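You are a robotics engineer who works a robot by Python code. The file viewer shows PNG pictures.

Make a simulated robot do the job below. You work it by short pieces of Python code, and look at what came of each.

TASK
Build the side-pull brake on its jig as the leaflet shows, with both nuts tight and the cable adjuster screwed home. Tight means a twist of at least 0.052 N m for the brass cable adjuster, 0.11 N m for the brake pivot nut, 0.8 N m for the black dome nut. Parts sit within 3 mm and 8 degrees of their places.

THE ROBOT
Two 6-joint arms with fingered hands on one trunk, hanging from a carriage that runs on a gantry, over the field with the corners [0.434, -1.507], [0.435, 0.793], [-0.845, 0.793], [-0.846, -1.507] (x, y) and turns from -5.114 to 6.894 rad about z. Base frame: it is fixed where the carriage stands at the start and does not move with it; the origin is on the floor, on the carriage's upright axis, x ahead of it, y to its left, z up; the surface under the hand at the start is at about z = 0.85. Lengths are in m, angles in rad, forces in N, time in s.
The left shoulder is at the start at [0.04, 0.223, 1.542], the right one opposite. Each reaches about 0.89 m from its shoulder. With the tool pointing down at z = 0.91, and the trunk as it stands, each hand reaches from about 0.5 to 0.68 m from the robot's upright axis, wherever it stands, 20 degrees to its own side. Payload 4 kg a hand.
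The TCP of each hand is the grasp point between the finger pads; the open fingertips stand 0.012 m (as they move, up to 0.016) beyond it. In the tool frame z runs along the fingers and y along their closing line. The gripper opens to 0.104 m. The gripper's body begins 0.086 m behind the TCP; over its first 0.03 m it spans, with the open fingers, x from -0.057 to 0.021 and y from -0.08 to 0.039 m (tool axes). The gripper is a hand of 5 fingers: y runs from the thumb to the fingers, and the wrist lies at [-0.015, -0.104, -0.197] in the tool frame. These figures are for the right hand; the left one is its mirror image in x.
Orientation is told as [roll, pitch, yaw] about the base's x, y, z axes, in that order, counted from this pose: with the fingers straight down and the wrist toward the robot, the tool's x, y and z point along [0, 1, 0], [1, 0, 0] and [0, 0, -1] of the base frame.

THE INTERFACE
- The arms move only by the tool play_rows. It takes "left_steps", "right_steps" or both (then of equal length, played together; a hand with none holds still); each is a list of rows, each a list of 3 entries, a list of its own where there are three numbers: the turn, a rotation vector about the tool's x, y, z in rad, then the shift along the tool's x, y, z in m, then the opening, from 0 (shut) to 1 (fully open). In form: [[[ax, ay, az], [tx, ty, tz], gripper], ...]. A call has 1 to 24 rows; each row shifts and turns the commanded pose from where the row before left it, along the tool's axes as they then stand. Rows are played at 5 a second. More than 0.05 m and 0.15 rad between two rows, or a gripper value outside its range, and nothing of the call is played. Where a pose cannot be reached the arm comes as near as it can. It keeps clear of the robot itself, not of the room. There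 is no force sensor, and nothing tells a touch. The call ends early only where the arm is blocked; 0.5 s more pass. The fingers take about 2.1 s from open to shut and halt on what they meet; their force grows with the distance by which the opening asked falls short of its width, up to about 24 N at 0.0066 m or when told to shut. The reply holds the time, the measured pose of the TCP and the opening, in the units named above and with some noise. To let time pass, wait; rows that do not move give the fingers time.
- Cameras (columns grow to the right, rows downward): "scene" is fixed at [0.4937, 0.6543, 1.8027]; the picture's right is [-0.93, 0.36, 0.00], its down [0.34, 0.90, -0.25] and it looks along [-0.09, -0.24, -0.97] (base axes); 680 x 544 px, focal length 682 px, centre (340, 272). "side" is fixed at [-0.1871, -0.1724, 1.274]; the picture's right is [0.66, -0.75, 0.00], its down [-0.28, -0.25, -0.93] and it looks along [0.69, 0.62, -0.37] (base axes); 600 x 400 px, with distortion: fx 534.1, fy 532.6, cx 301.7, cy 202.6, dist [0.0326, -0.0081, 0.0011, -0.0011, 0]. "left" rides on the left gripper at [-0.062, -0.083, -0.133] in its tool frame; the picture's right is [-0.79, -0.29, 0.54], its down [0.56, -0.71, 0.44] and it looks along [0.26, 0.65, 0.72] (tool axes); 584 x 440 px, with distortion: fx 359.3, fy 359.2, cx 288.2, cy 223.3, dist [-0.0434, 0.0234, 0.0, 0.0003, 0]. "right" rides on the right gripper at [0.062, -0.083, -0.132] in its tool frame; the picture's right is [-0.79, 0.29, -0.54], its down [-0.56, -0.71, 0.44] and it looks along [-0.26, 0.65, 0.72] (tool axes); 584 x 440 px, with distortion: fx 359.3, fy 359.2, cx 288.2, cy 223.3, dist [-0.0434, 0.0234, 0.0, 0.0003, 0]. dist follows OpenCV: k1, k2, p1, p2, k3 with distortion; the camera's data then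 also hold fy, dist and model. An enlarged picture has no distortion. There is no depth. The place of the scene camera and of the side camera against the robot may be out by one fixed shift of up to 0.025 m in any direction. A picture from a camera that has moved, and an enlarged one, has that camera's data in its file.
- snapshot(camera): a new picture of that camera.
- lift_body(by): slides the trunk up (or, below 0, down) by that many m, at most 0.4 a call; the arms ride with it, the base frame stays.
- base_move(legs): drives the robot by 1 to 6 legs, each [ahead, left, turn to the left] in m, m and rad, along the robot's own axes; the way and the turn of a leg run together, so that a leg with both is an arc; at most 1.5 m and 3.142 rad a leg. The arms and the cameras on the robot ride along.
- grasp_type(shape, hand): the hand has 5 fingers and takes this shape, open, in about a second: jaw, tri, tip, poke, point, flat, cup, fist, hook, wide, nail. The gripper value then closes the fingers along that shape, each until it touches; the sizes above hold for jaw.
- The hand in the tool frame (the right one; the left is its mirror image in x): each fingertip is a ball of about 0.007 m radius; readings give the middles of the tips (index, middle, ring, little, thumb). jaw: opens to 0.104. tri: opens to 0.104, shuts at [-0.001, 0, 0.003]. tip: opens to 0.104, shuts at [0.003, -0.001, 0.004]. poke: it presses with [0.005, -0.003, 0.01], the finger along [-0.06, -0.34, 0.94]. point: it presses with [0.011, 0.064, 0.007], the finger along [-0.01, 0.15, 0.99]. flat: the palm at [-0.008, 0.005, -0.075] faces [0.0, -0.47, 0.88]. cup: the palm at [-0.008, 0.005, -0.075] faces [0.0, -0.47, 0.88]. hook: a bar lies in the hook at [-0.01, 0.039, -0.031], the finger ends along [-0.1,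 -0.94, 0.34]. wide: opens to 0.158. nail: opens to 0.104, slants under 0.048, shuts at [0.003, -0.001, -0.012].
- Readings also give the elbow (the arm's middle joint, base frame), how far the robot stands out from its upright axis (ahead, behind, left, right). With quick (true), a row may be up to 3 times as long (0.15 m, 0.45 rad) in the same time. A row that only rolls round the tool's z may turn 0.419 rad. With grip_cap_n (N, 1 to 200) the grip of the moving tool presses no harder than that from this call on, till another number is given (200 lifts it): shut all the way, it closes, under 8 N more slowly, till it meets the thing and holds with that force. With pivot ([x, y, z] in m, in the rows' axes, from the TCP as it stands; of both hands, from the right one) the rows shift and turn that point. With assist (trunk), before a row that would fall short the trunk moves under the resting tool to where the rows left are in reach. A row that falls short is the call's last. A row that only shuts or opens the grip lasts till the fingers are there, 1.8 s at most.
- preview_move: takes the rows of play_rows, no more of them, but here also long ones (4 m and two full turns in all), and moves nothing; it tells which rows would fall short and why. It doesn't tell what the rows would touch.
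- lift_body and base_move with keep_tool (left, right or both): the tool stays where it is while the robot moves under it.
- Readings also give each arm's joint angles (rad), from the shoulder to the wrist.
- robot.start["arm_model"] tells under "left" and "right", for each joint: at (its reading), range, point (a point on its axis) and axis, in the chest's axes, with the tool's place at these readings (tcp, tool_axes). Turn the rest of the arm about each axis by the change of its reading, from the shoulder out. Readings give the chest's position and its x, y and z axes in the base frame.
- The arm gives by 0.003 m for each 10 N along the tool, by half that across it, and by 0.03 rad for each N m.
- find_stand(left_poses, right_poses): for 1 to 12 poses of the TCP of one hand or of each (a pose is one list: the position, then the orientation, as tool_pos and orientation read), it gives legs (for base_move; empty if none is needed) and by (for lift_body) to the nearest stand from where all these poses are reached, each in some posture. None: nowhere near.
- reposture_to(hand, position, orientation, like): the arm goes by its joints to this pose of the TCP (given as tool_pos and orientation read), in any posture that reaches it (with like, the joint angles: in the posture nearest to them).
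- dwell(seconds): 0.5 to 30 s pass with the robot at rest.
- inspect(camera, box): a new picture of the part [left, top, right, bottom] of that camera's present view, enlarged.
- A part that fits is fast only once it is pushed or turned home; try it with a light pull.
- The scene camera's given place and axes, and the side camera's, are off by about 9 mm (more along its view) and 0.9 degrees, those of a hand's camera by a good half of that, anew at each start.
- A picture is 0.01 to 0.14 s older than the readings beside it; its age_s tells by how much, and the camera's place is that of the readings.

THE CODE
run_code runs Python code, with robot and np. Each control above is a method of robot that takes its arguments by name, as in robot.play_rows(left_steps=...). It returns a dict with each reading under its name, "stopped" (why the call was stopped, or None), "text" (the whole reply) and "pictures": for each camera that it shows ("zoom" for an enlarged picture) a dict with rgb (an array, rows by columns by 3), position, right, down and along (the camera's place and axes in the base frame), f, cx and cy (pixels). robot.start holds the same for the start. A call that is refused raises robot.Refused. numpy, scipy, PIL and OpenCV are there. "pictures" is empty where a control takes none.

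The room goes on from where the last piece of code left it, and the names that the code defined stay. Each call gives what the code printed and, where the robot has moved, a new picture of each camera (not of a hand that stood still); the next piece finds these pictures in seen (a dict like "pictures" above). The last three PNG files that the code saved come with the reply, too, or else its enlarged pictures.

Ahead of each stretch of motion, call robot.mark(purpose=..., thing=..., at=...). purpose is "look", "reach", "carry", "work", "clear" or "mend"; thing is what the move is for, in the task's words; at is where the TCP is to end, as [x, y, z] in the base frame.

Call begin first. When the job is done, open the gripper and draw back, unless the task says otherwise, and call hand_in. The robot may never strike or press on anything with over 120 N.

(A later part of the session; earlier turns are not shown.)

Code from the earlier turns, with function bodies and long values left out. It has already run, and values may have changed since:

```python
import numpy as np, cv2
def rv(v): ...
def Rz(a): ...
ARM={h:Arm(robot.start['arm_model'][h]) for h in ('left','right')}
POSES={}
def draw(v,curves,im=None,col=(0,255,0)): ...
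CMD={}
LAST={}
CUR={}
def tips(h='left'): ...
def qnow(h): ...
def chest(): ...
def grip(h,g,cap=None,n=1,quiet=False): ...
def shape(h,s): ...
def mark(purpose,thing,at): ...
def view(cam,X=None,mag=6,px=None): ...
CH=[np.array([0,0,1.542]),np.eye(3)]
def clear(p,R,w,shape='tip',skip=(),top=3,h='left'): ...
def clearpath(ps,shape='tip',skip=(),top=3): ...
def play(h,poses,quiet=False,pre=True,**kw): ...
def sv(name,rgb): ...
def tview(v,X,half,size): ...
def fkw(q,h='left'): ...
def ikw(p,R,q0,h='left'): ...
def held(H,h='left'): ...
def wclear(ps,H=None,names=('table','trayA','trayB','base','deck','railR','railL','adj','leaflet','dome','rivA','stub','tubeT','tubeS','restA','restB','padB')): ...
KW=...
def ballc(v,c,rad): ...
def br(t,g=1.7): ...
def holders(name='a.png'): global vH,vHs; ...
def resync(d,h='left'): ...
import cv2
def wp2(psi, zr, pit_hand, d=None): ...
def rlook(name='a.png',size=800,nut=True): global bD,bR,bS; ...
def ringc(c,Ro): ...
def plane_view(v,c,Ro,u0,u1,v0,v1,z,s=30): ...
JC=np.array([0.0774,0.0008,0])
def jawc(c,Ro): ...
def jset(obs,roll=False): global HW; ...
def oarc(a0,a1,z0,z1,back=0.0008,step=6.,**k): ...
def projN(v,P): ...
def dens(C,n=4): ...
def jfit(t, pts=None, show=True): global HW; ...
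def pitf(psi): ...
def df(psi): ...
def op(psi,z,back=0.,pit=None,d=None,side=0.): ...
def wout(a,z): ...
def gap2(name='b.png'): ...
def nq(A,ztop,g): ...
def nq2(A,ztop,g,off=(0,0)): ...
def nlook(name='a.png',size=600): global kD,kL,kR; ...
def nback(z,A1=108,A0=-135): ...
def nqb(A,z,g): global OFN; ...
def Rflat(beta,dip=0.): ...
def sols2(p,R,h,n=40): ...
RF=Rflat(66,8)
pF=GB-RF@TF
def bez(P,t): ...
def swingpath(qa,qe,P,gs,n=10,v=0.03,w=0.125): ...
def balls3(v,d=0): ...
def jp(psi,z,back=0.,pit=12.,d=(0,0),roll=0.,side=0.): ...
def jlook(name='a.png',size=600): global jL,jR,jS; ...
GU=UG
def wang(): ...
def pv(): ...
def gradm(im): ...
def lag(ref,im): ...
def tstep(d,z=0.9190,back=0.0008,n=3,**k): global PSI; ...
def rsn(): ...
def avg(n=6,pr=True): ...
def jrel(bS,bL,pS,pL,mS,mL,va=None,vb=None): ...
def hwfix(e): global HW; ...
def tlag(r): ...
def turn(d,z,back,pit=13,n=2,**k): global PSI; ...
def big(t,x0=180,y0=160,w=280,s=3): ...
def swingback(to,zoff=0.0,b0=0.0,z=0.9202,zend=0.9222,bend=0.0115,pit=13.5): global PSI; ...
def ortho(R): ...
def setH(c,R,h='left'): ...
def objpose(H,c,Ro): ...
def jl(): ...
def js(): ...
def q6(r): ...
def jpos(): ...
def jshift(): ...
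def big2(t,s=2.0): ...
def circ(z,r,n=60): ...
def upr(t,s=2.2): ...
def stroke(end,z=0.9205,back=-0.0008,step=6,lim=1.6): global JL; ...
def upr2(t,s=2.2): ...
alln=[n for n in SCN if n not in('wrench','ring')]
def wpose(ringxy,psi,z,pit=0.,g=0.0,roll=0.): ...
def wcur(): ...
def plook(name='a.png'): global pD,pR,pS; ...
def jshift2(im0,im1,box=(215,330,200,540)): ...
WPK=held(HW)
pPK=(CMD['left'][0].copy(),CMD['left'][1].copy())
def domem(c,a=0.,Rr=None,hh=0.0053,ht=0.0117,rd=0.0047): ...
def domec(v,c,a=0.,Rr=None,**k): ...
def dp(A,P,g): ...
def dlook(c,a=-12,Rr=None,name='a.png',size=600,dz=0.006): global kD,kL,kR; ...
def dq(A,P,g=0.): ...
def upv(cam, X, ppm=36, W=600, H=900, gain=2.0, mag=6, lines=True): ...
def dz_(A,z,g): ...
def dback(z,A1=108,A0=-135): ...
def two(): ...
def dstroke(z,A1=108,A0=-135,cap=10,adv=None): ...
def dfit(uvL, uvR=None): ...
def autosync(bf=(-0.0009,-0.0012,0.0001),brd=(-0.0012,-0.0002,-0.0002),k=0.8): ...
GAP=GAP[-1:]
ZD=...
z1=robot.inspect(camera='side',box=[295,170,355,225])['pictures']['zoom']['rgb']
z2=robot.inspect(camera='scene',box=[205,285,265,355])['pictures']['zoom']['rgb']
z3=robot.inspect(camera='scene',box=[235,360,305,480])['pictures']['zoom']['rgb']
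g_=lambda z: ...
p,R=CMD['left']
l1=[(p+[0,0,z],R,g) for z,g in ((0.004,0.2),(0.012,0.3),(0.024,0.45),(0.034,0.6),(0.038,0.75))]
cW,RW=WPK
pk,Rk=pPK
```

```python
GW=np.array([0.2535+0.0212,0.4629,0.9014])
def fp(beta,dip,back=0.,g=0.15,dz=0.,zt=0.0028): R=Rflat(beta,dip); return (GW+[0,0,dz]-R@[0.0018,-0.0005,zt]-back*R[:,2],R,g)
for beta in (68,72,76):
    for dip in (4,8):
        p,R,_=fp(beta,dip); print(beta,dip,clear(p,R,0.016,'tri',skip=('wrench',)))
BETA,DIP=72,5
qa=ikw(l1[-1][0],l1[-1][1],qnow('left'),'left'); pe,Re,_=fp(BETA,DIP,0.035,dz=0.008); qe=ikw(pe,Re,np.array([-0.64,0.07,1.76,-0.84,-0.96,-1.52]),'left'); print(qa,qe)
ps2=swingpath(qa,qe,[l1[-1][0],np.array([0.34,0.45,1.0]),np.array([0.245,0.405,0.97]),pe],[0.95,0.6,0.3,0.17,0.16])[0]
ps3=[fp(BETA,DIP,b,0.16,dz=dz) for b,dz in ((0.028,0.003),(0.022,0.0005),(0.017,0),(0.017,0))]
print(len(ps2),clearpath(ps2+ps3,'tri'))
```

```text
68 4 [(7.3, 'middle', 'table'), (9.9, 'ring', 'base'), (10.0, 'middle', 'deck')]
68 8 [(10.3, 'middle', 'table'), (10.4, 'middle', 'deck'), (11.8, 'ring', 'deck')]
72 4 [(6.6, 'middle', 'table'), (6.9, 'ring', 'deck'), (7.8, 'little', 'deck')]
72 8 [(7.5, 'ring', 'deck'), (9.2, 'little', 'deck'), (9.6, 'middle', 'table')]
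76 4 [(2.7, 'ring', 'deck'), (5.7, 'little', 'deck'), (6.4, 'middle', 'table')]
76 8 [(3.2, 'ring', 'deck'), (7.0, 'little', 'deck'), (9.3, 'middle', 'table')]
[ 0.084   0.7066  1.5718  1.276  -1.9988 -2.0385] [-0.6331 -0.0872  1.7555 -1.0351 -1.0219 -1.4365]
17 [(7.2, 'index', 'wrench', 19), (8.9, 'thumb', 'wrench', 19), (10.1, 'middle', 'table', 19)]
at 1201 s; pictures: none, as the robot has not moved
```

```python
mark('clear','black dome nut',l1[-1][0]); play('left',l1,True); shape('left','tri')
mark('reach','wrench',ps3[-1][0]); play('left',ps2+ps3); print(tips('left')[[0,1,4]])
def flook(name='a.png'):
    p,R=CMD['left']; tp=tips('left'); X=GW
    cW,RW=WPK; RW=Rz(np.radians(-0.3))
    sh=[cW+np.array([[u,w,z] for u,w in ((-0.039,0.0049),(0.064,0.0049),(0.064,-0.0049),(-0.039,-0.0049),(-0.039,0.0049))])@RW.T for z in (0.0014,-0.0014)]
    ts=[tview(view(cm,X,m),X,h_,600) for cm,m,h_ in (('right',6,130),('scene',6,130),('left',3,200))]
    cur=lambda v:sh+[ballc(v,p+R@tp[k],r_) for k,r_ in ((0,0.0071),(1,0.0071),(4,0.0078))]
    sv(name,np.vstack([np.hstack([draw(br(t,1.5),[]) for t in ts]),np.hstack([draw(br(t,1.5),cur(t)) for t in ts])]))
flook(); holders('b.png')
```

```text
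left558 t 1209.3 cmd [0.2669 0.4447 0.9026] rpy [   2.6   85.1 -104.5] w 0.0173 | read-cmd [ 0.1 -1.  -1.1] fk-cmd [-0.3 -2.7  0.2] rot [ 1. -4. 15.] 
[[-0.0069  0.016   0.0046]
 [ 0.0095  0.0154  0.0039]
 [-0.0002 -0.0165  0.0038]]
at 1209 s; pictures: scene, left, side, a.png, b.png
```

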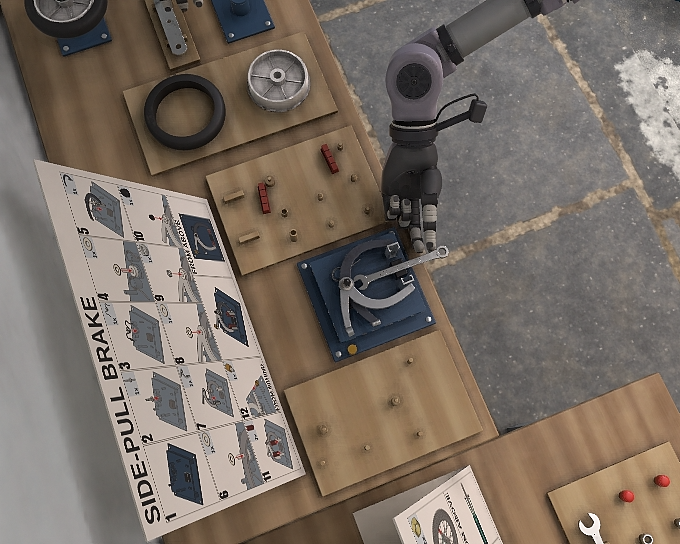

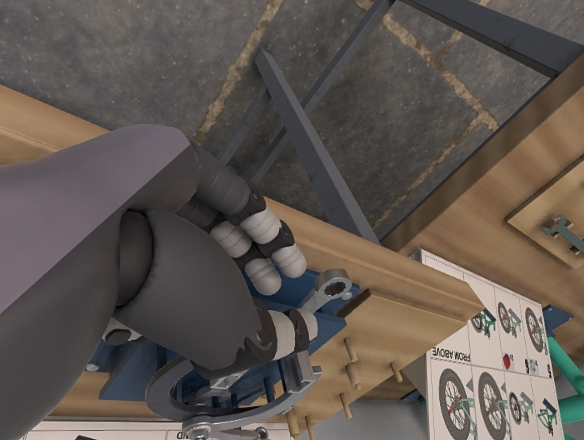

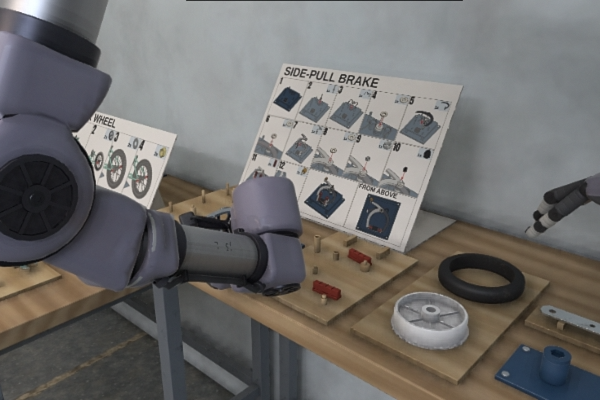

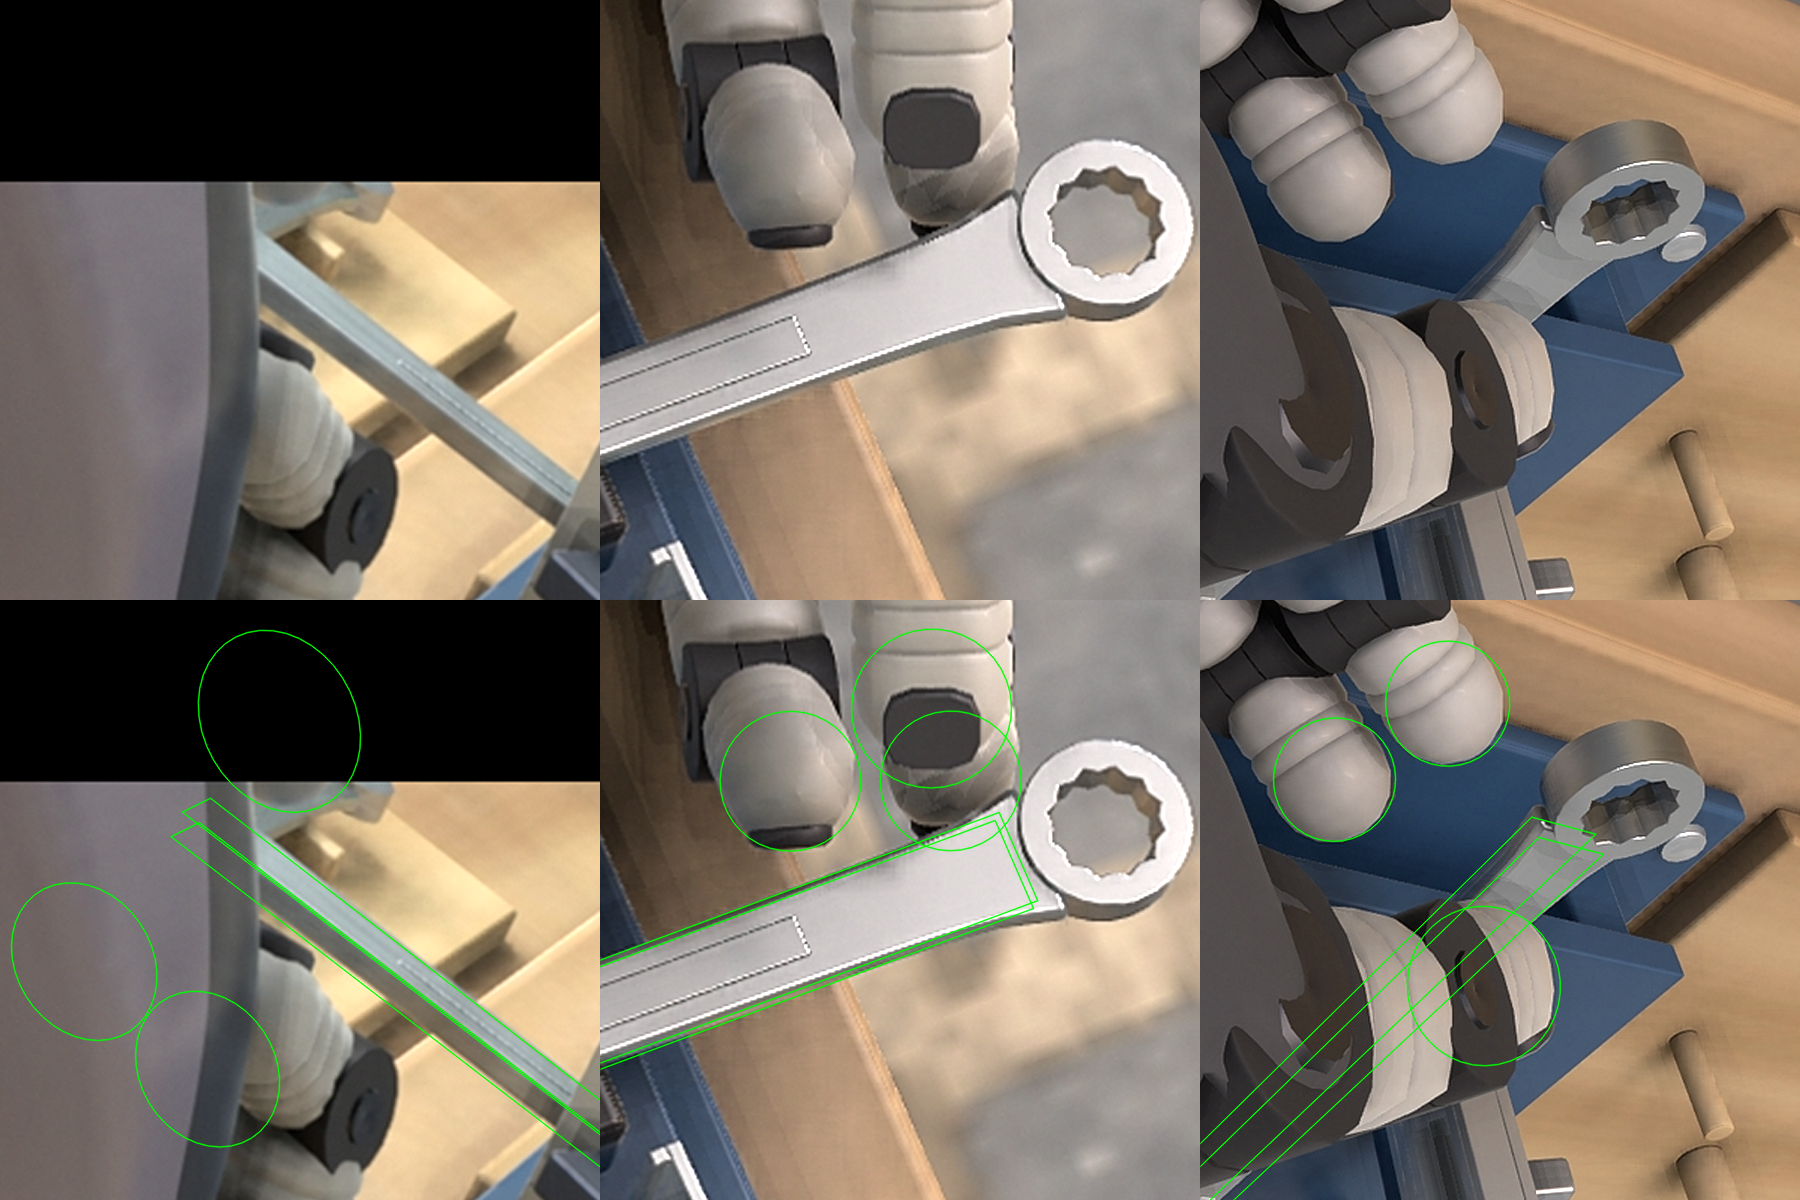

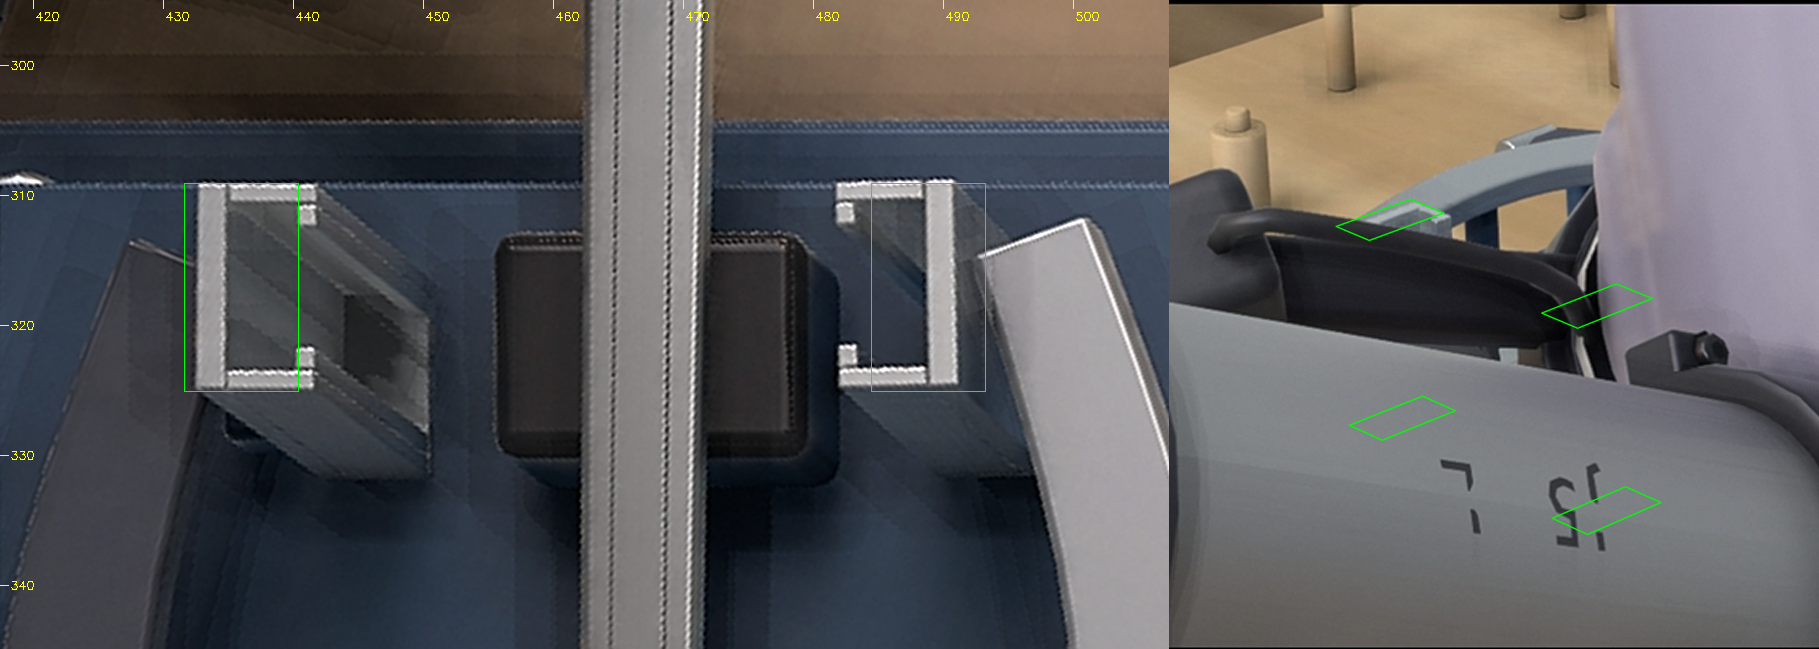

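```python
def resyncR(w,h='left'):
    p,R=CMD[h]; CMD[h]=(p,ortho(rv(np.asarray(w))@R)); POSES[CUR[h]]=(CMD[h][0].copy(),CMD[h][1].copy())
resync([0.0002,-0.001,0]); resyncR([0,-0.002,0.009])
ps=[fp(BETA,DIP,b,g) for b,g in ((0.012,0.16),(0.006,0.15),(0.002,0.13),(0,0.11),(0,0.11))]
print(clearpath(ps,'tri',skip=('wrench',)))
mark('reach','wrench',ps[-1][0]); play('left',ps); flook(); 
```

```text
[(7.0, 'ring', 'deck', 3), (8.0, 'middle', 'table', 2), (8.1, 'little', 'deck', 3)]
left559 t 1210.7 cmd [0.2721 0.4608 0.9011] rpy [  -2.7   85.2 -110.6] w 0.0113 | read-cmd [-1.  -1.5  0.1] fk-cmd [-1.  -2.9  0.2] rot [5. 3. 1.]
at 1211 s; pictures: scene, left, side, a.png
```

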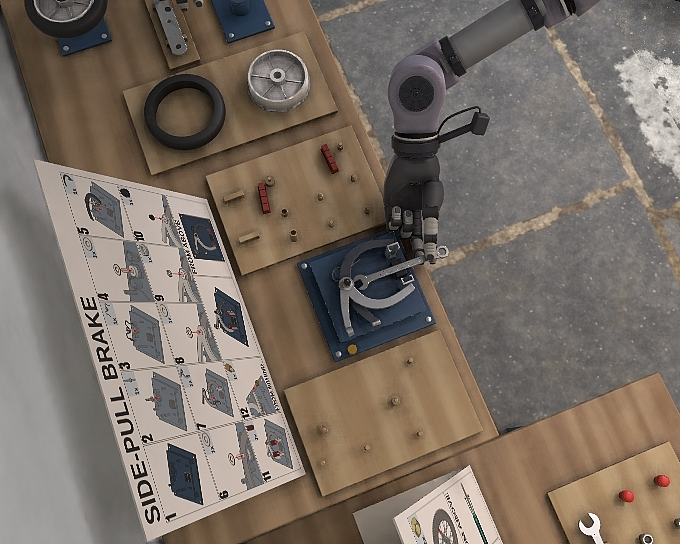

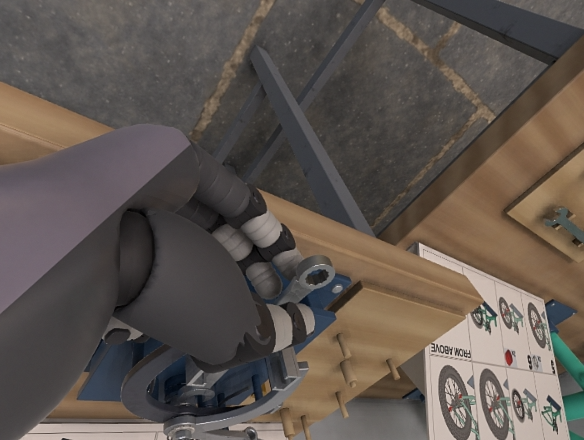

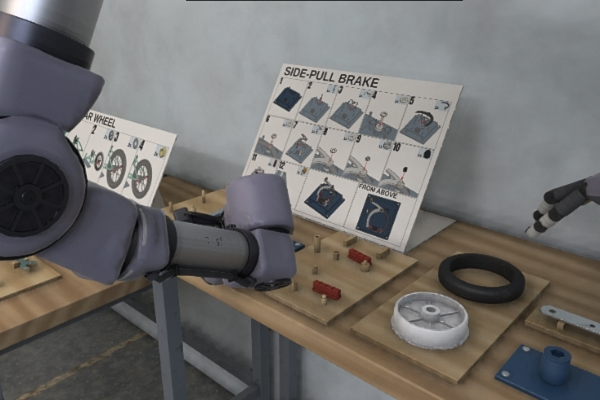

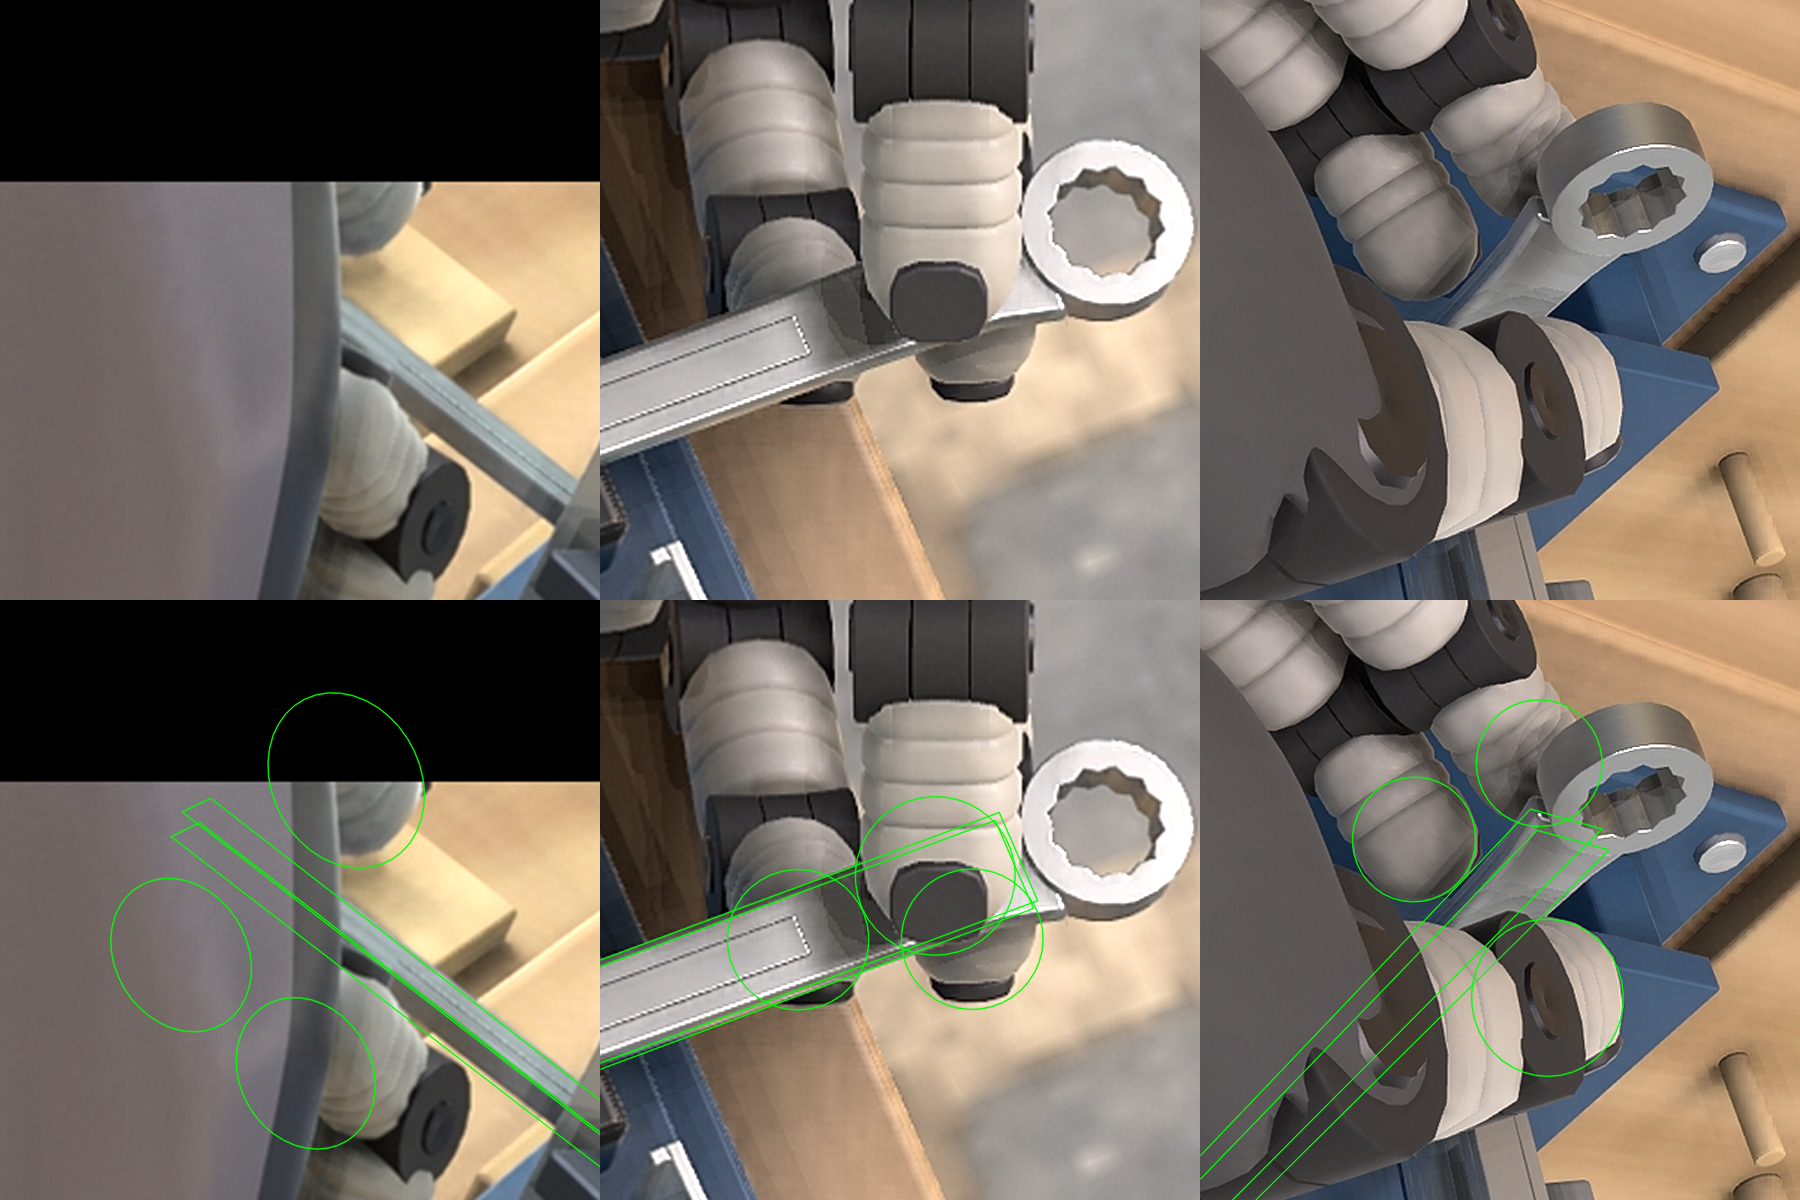

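```python
grip('left',0.0,cap=200,n=1)
p,R=CMD['left']; HW=setH(cW+[-0.0004,0,0],Rz(np.radians(-0.3)))
ps=[(p+d,R,0.) for d in ([-0.001,0,0.0015],[-0.003,0,0.005],[-0.004,0,0.011],[-0.004,0,0.019],[-0.003,0,0.026],[-0.002,0,0.029],[-0.002,0,0.029])]
print(wclear(ps,names=alln)[:4],clearpath(ps,'tri',skip=('wrench','ring')))
mark('carry','wrench',ps[-1][0]); play('left',ps); plook()
NUT={'z':0.9253,'a':-103+17.}; jlook('b.png')
```

```text
left560 t 1212.2 cmd [0.2721 0.4608 0.9011] rpy [  -3.2   85.1 -111.3] w 0.0 | read-cmd [-1.1 -1.6 -0. ] fk-cmd [-1.  -2.9  0.2] rot [ 3.  4. -1.] 
[(1.3, 'block', 0), (3.9, 'dk0', 0), (4.1, 'dk1', 0), (4.3, 'hub', 0)] [(7.8, 'ring', 'deck', 0), (8.4, 'little', 'deck', 0), (10.8, 'ring', 'base', 0)]
left561 t 1214.0 cmd [0.2701 0.4608 0.9301] rpy [  -2.8   85.3 -110.8] w 0.0 | read-cmd [-0.8 -0.6 -0. ] fk-cmd [-0.5 -2.6  0.3] rot [ 6.  2. -1.]
at 1214 s; pictures: scene, left, side, a.png, b.png
```

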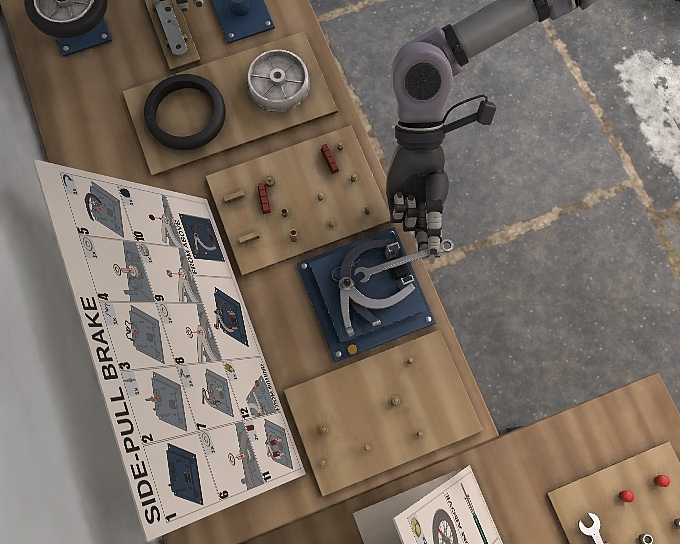

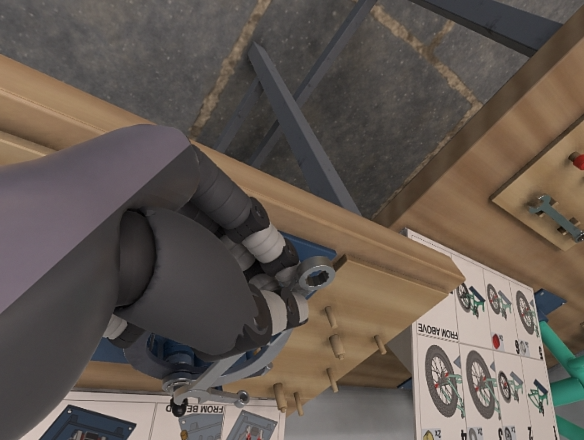

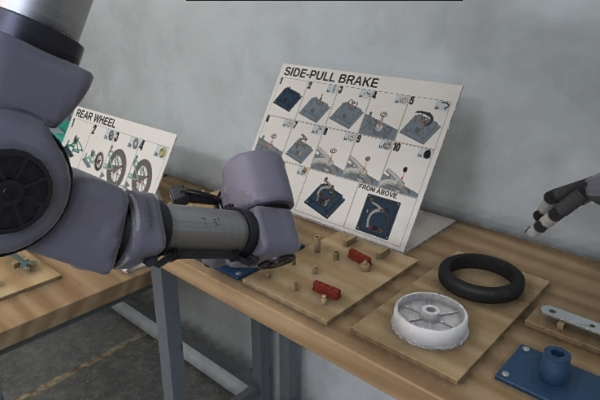

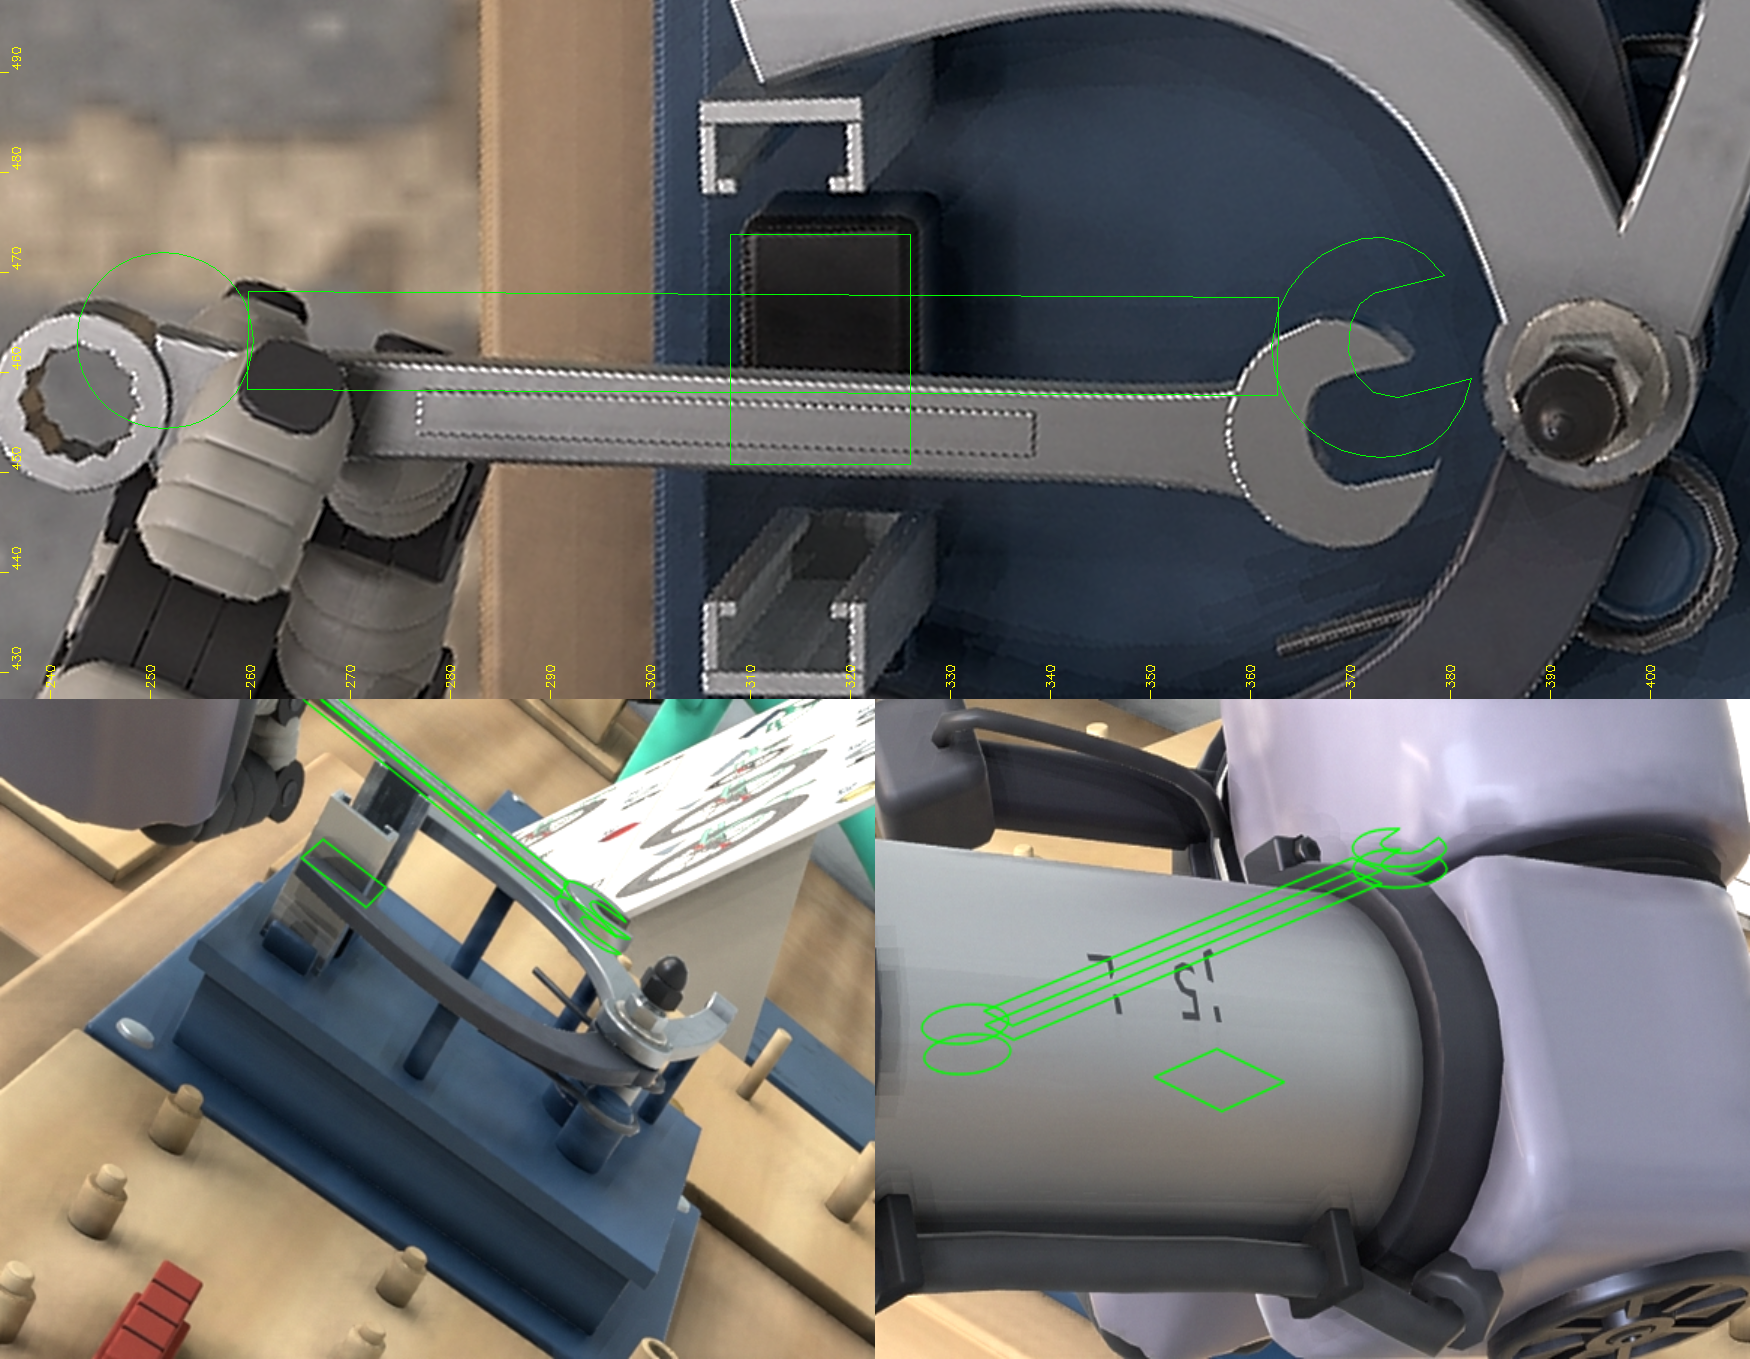

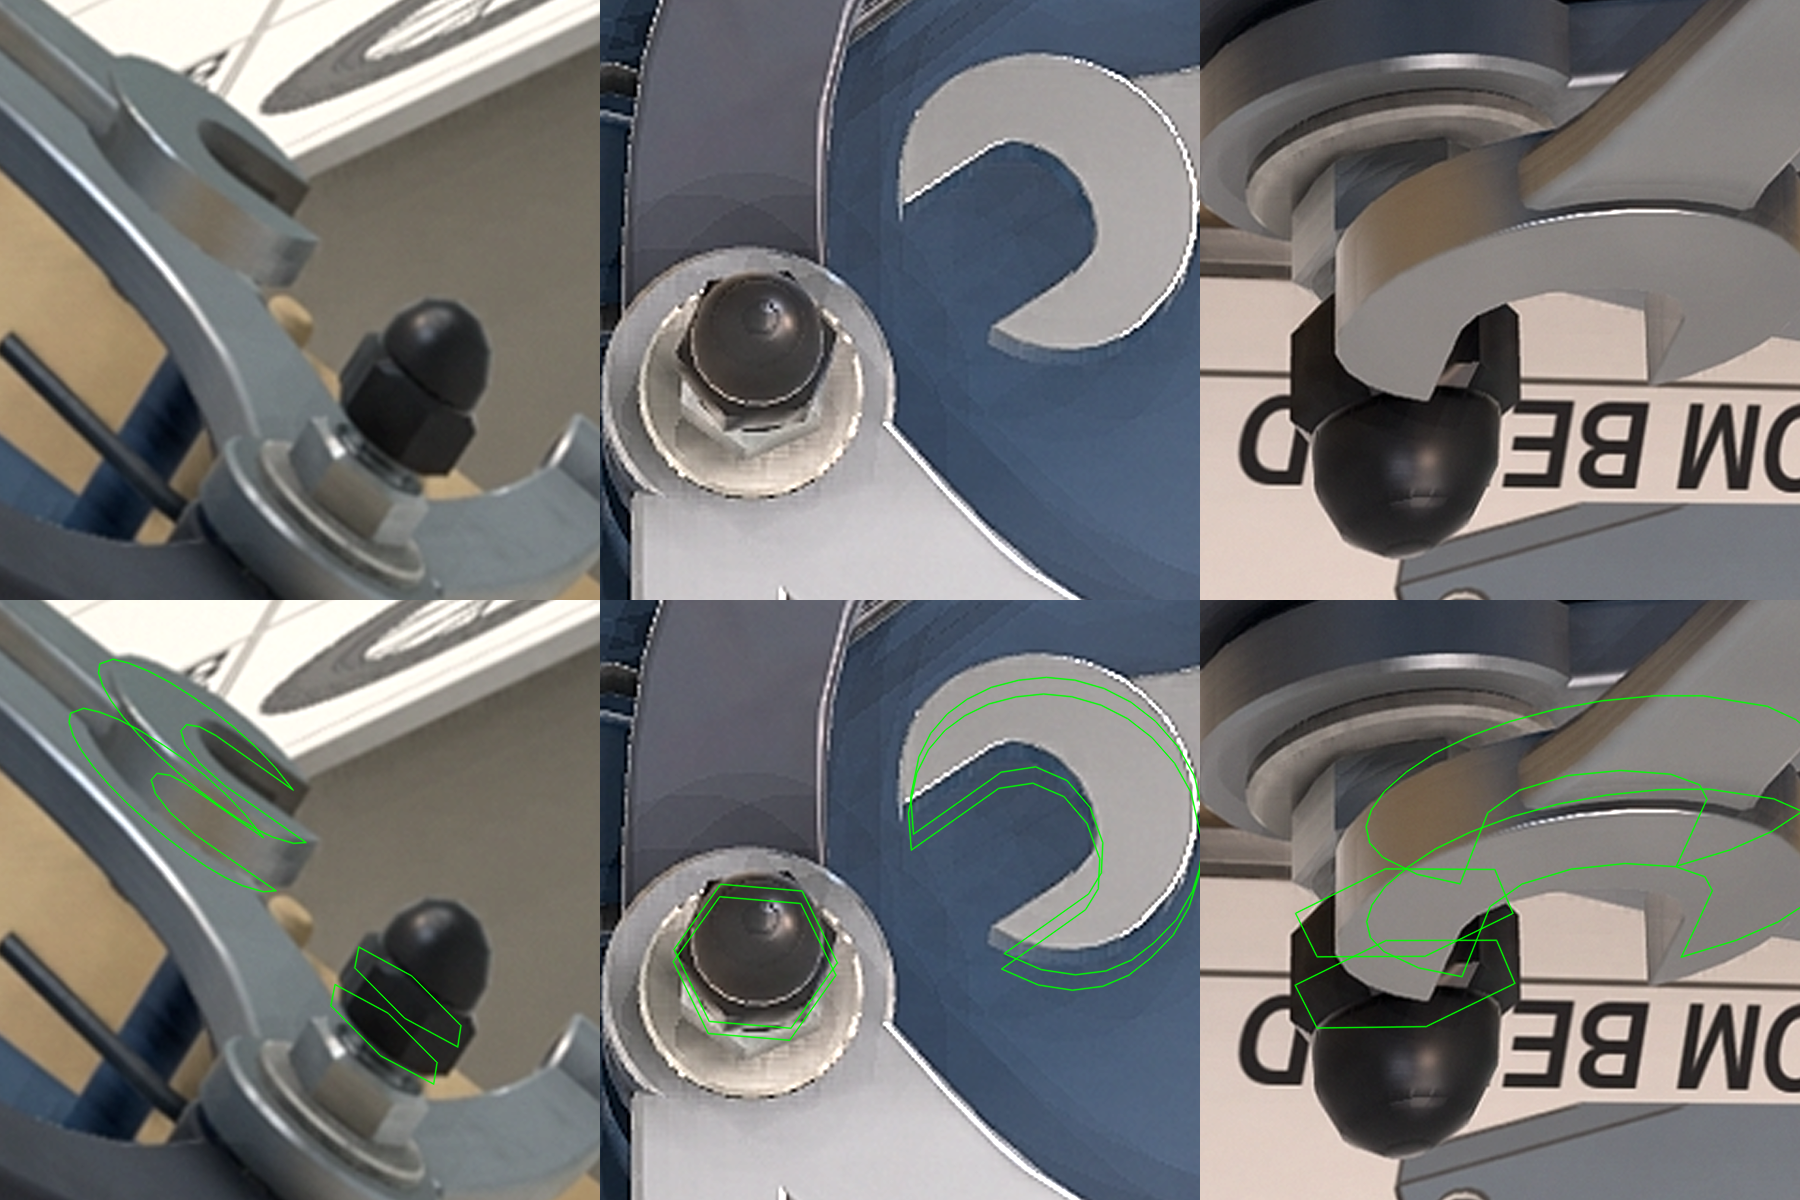

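```python
import inspect as _ins
PSI=-1.5
print(KW, GU, JC, NUT)
c,Ro=held(HW); print(c,Ro, c+Ro@JC)
jlook('a.png')
```

```text
{'ring': array([-0.0473,  0.    ,  0.003 ]), 'tp': array([0.0806, 0.0072, 0.0022]), 'tm': array([ 0.0834, -0.0031,  0.0022]), 'head': array([0.0745, 0.0005, 0.002 ]), 'tpb': array([ 0.0806,  0.0072, -0.0022]), 'tmb': array([ 0.0834, -0.0031, -0.0022])} -0.02610000000000001 [0.0774 0.0008 0.    ] {'z': 0.9253, 'a': -86.0}
[0.2988 0.463  0.9302] [[ 1.      0.0052  0.    ]
 [-0.0052  1.      0.    ]
 [-0.     -0.      1.    ]] [0.3762 0.4634 0.9302]
at 1214 s; pictures: a.png
```

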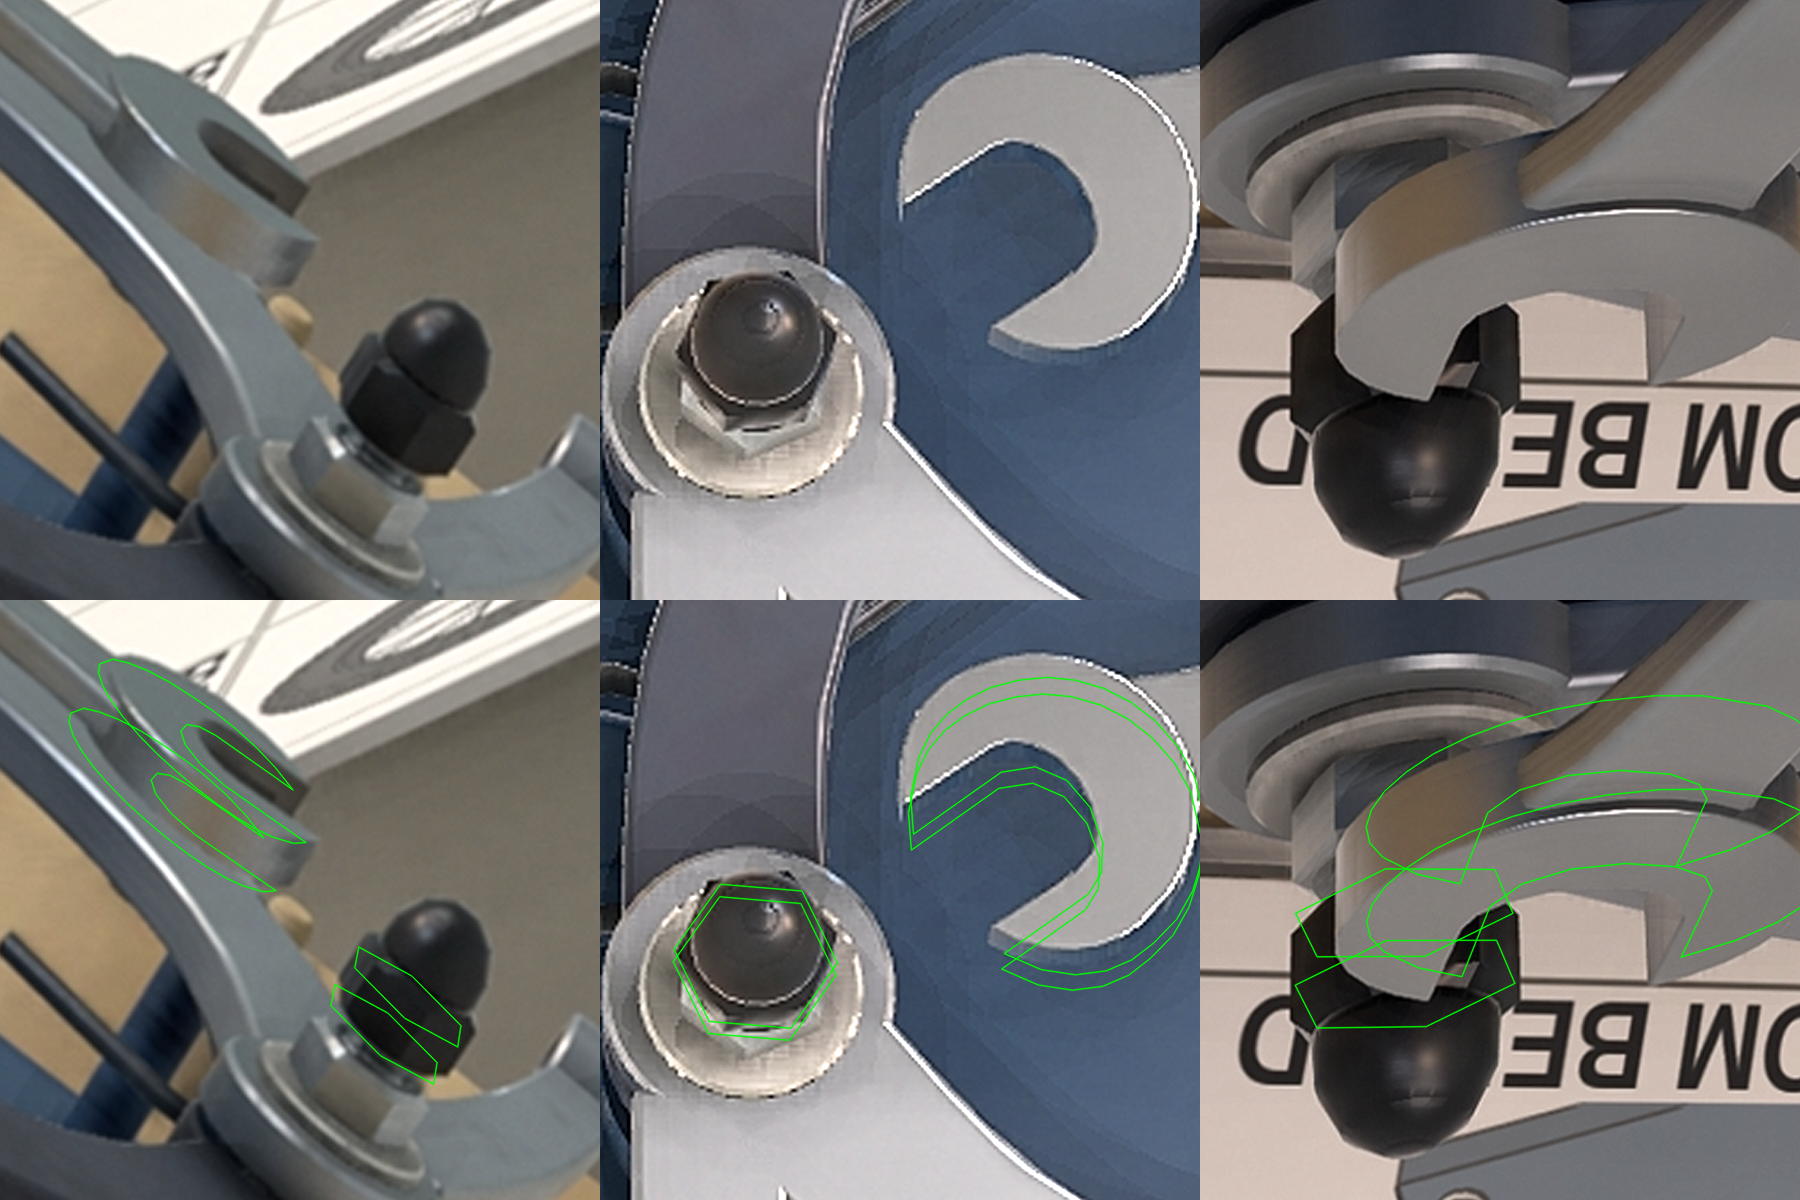

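```python
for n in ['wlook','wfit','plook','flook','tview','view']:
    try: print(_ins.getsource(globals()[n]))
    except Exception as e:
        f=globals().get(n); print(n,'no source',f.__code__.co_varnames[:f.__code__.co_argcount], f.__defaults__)
c,Ro=held(HW)
X=c+Ro@[-0.03,0,0]
rS=tview(view('scene',X,5),X,140,600); rR=tview(view('right',X,5),X,140,600); rD=tview(view('side',X,5),X,140,600); rL=tview(view('left',X,3),X,200,600)
sv('a.png',np.vstack([np.hstack([draw(br(t,1.4),[]) for t in (rS,rR,rD)]),np.hstack([draw(br(t,1.4),wcur()) for t in (rS,rR,rD)])]))
```

```text
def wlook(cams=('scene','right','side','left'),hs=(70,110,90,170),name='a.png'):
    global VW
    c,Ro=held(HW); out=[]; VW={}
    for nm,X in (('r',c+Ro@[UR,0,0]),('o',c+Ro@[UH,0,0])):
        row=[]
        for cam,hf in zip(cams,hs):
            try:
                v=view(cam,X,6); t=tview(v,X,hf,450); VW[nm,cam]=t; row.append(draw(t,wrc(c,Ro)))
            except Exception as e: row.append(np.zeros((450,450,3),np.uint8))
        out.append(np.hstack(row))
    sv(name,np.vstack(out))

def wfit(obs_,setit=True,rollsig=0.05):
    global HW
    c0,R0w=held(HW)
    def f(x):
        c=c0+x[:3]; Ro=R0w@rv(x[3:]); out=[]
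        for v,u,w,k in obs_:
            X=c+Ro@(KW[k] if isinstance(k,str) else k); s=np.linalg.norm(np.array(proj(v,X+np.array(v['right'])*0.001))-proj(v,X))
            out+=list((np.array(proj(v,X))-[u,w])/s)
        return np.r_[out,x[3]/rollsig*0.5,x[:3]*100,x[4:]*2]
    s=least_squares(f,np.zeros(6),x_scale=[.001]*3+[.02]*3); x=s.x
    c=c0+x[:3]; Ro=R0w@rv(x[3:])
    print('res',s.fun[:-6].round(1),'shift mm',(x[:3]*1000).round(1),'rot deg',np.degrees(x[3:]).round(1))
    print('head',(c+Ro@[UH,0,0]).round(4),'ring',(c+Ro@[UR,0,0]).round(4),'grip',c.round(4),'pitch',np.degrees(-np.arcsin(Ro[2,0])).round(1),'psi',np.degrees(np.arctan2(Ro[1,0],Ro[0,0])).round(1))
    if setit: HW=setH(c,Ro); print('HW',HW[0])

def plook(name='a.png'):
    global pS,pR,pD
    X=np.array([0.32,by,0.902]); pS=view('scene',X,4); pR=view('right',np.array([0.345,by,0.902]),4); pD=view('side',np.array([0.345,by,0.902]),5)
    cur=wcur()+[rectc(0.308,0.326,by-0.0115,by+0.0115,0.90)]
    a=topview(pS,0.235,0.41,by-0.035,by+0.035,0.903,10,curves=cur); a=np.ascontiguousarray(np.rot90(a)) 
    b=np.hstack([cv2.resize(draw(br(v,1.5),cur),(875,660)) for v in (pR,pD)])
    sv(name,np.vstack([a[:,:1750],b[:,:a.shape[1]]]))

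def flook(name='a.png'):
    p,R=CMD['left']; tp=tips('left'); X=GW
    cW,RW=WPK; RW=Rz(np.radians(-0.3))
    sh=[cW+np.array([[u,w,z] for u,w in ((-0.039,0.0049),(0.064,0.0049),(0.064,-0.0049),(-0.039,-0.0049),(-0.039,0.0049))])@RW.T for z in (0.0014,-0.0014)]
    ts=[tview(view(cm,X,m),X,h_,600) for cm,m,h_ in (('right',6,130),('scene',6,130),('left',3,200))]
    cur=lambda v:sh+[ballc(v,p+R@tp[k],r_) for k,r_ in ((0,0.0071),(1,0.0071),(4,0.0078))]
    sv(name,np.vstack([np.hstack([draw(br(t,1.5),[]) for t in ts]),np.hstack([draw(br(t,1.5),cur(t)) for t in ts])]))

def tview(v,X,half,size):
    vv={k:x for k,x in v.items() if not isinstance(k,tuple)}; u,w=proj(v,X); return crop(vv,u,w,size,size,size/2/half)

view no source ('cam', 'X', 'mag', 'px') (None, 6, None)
at 1214 s; pictures: a.png
```

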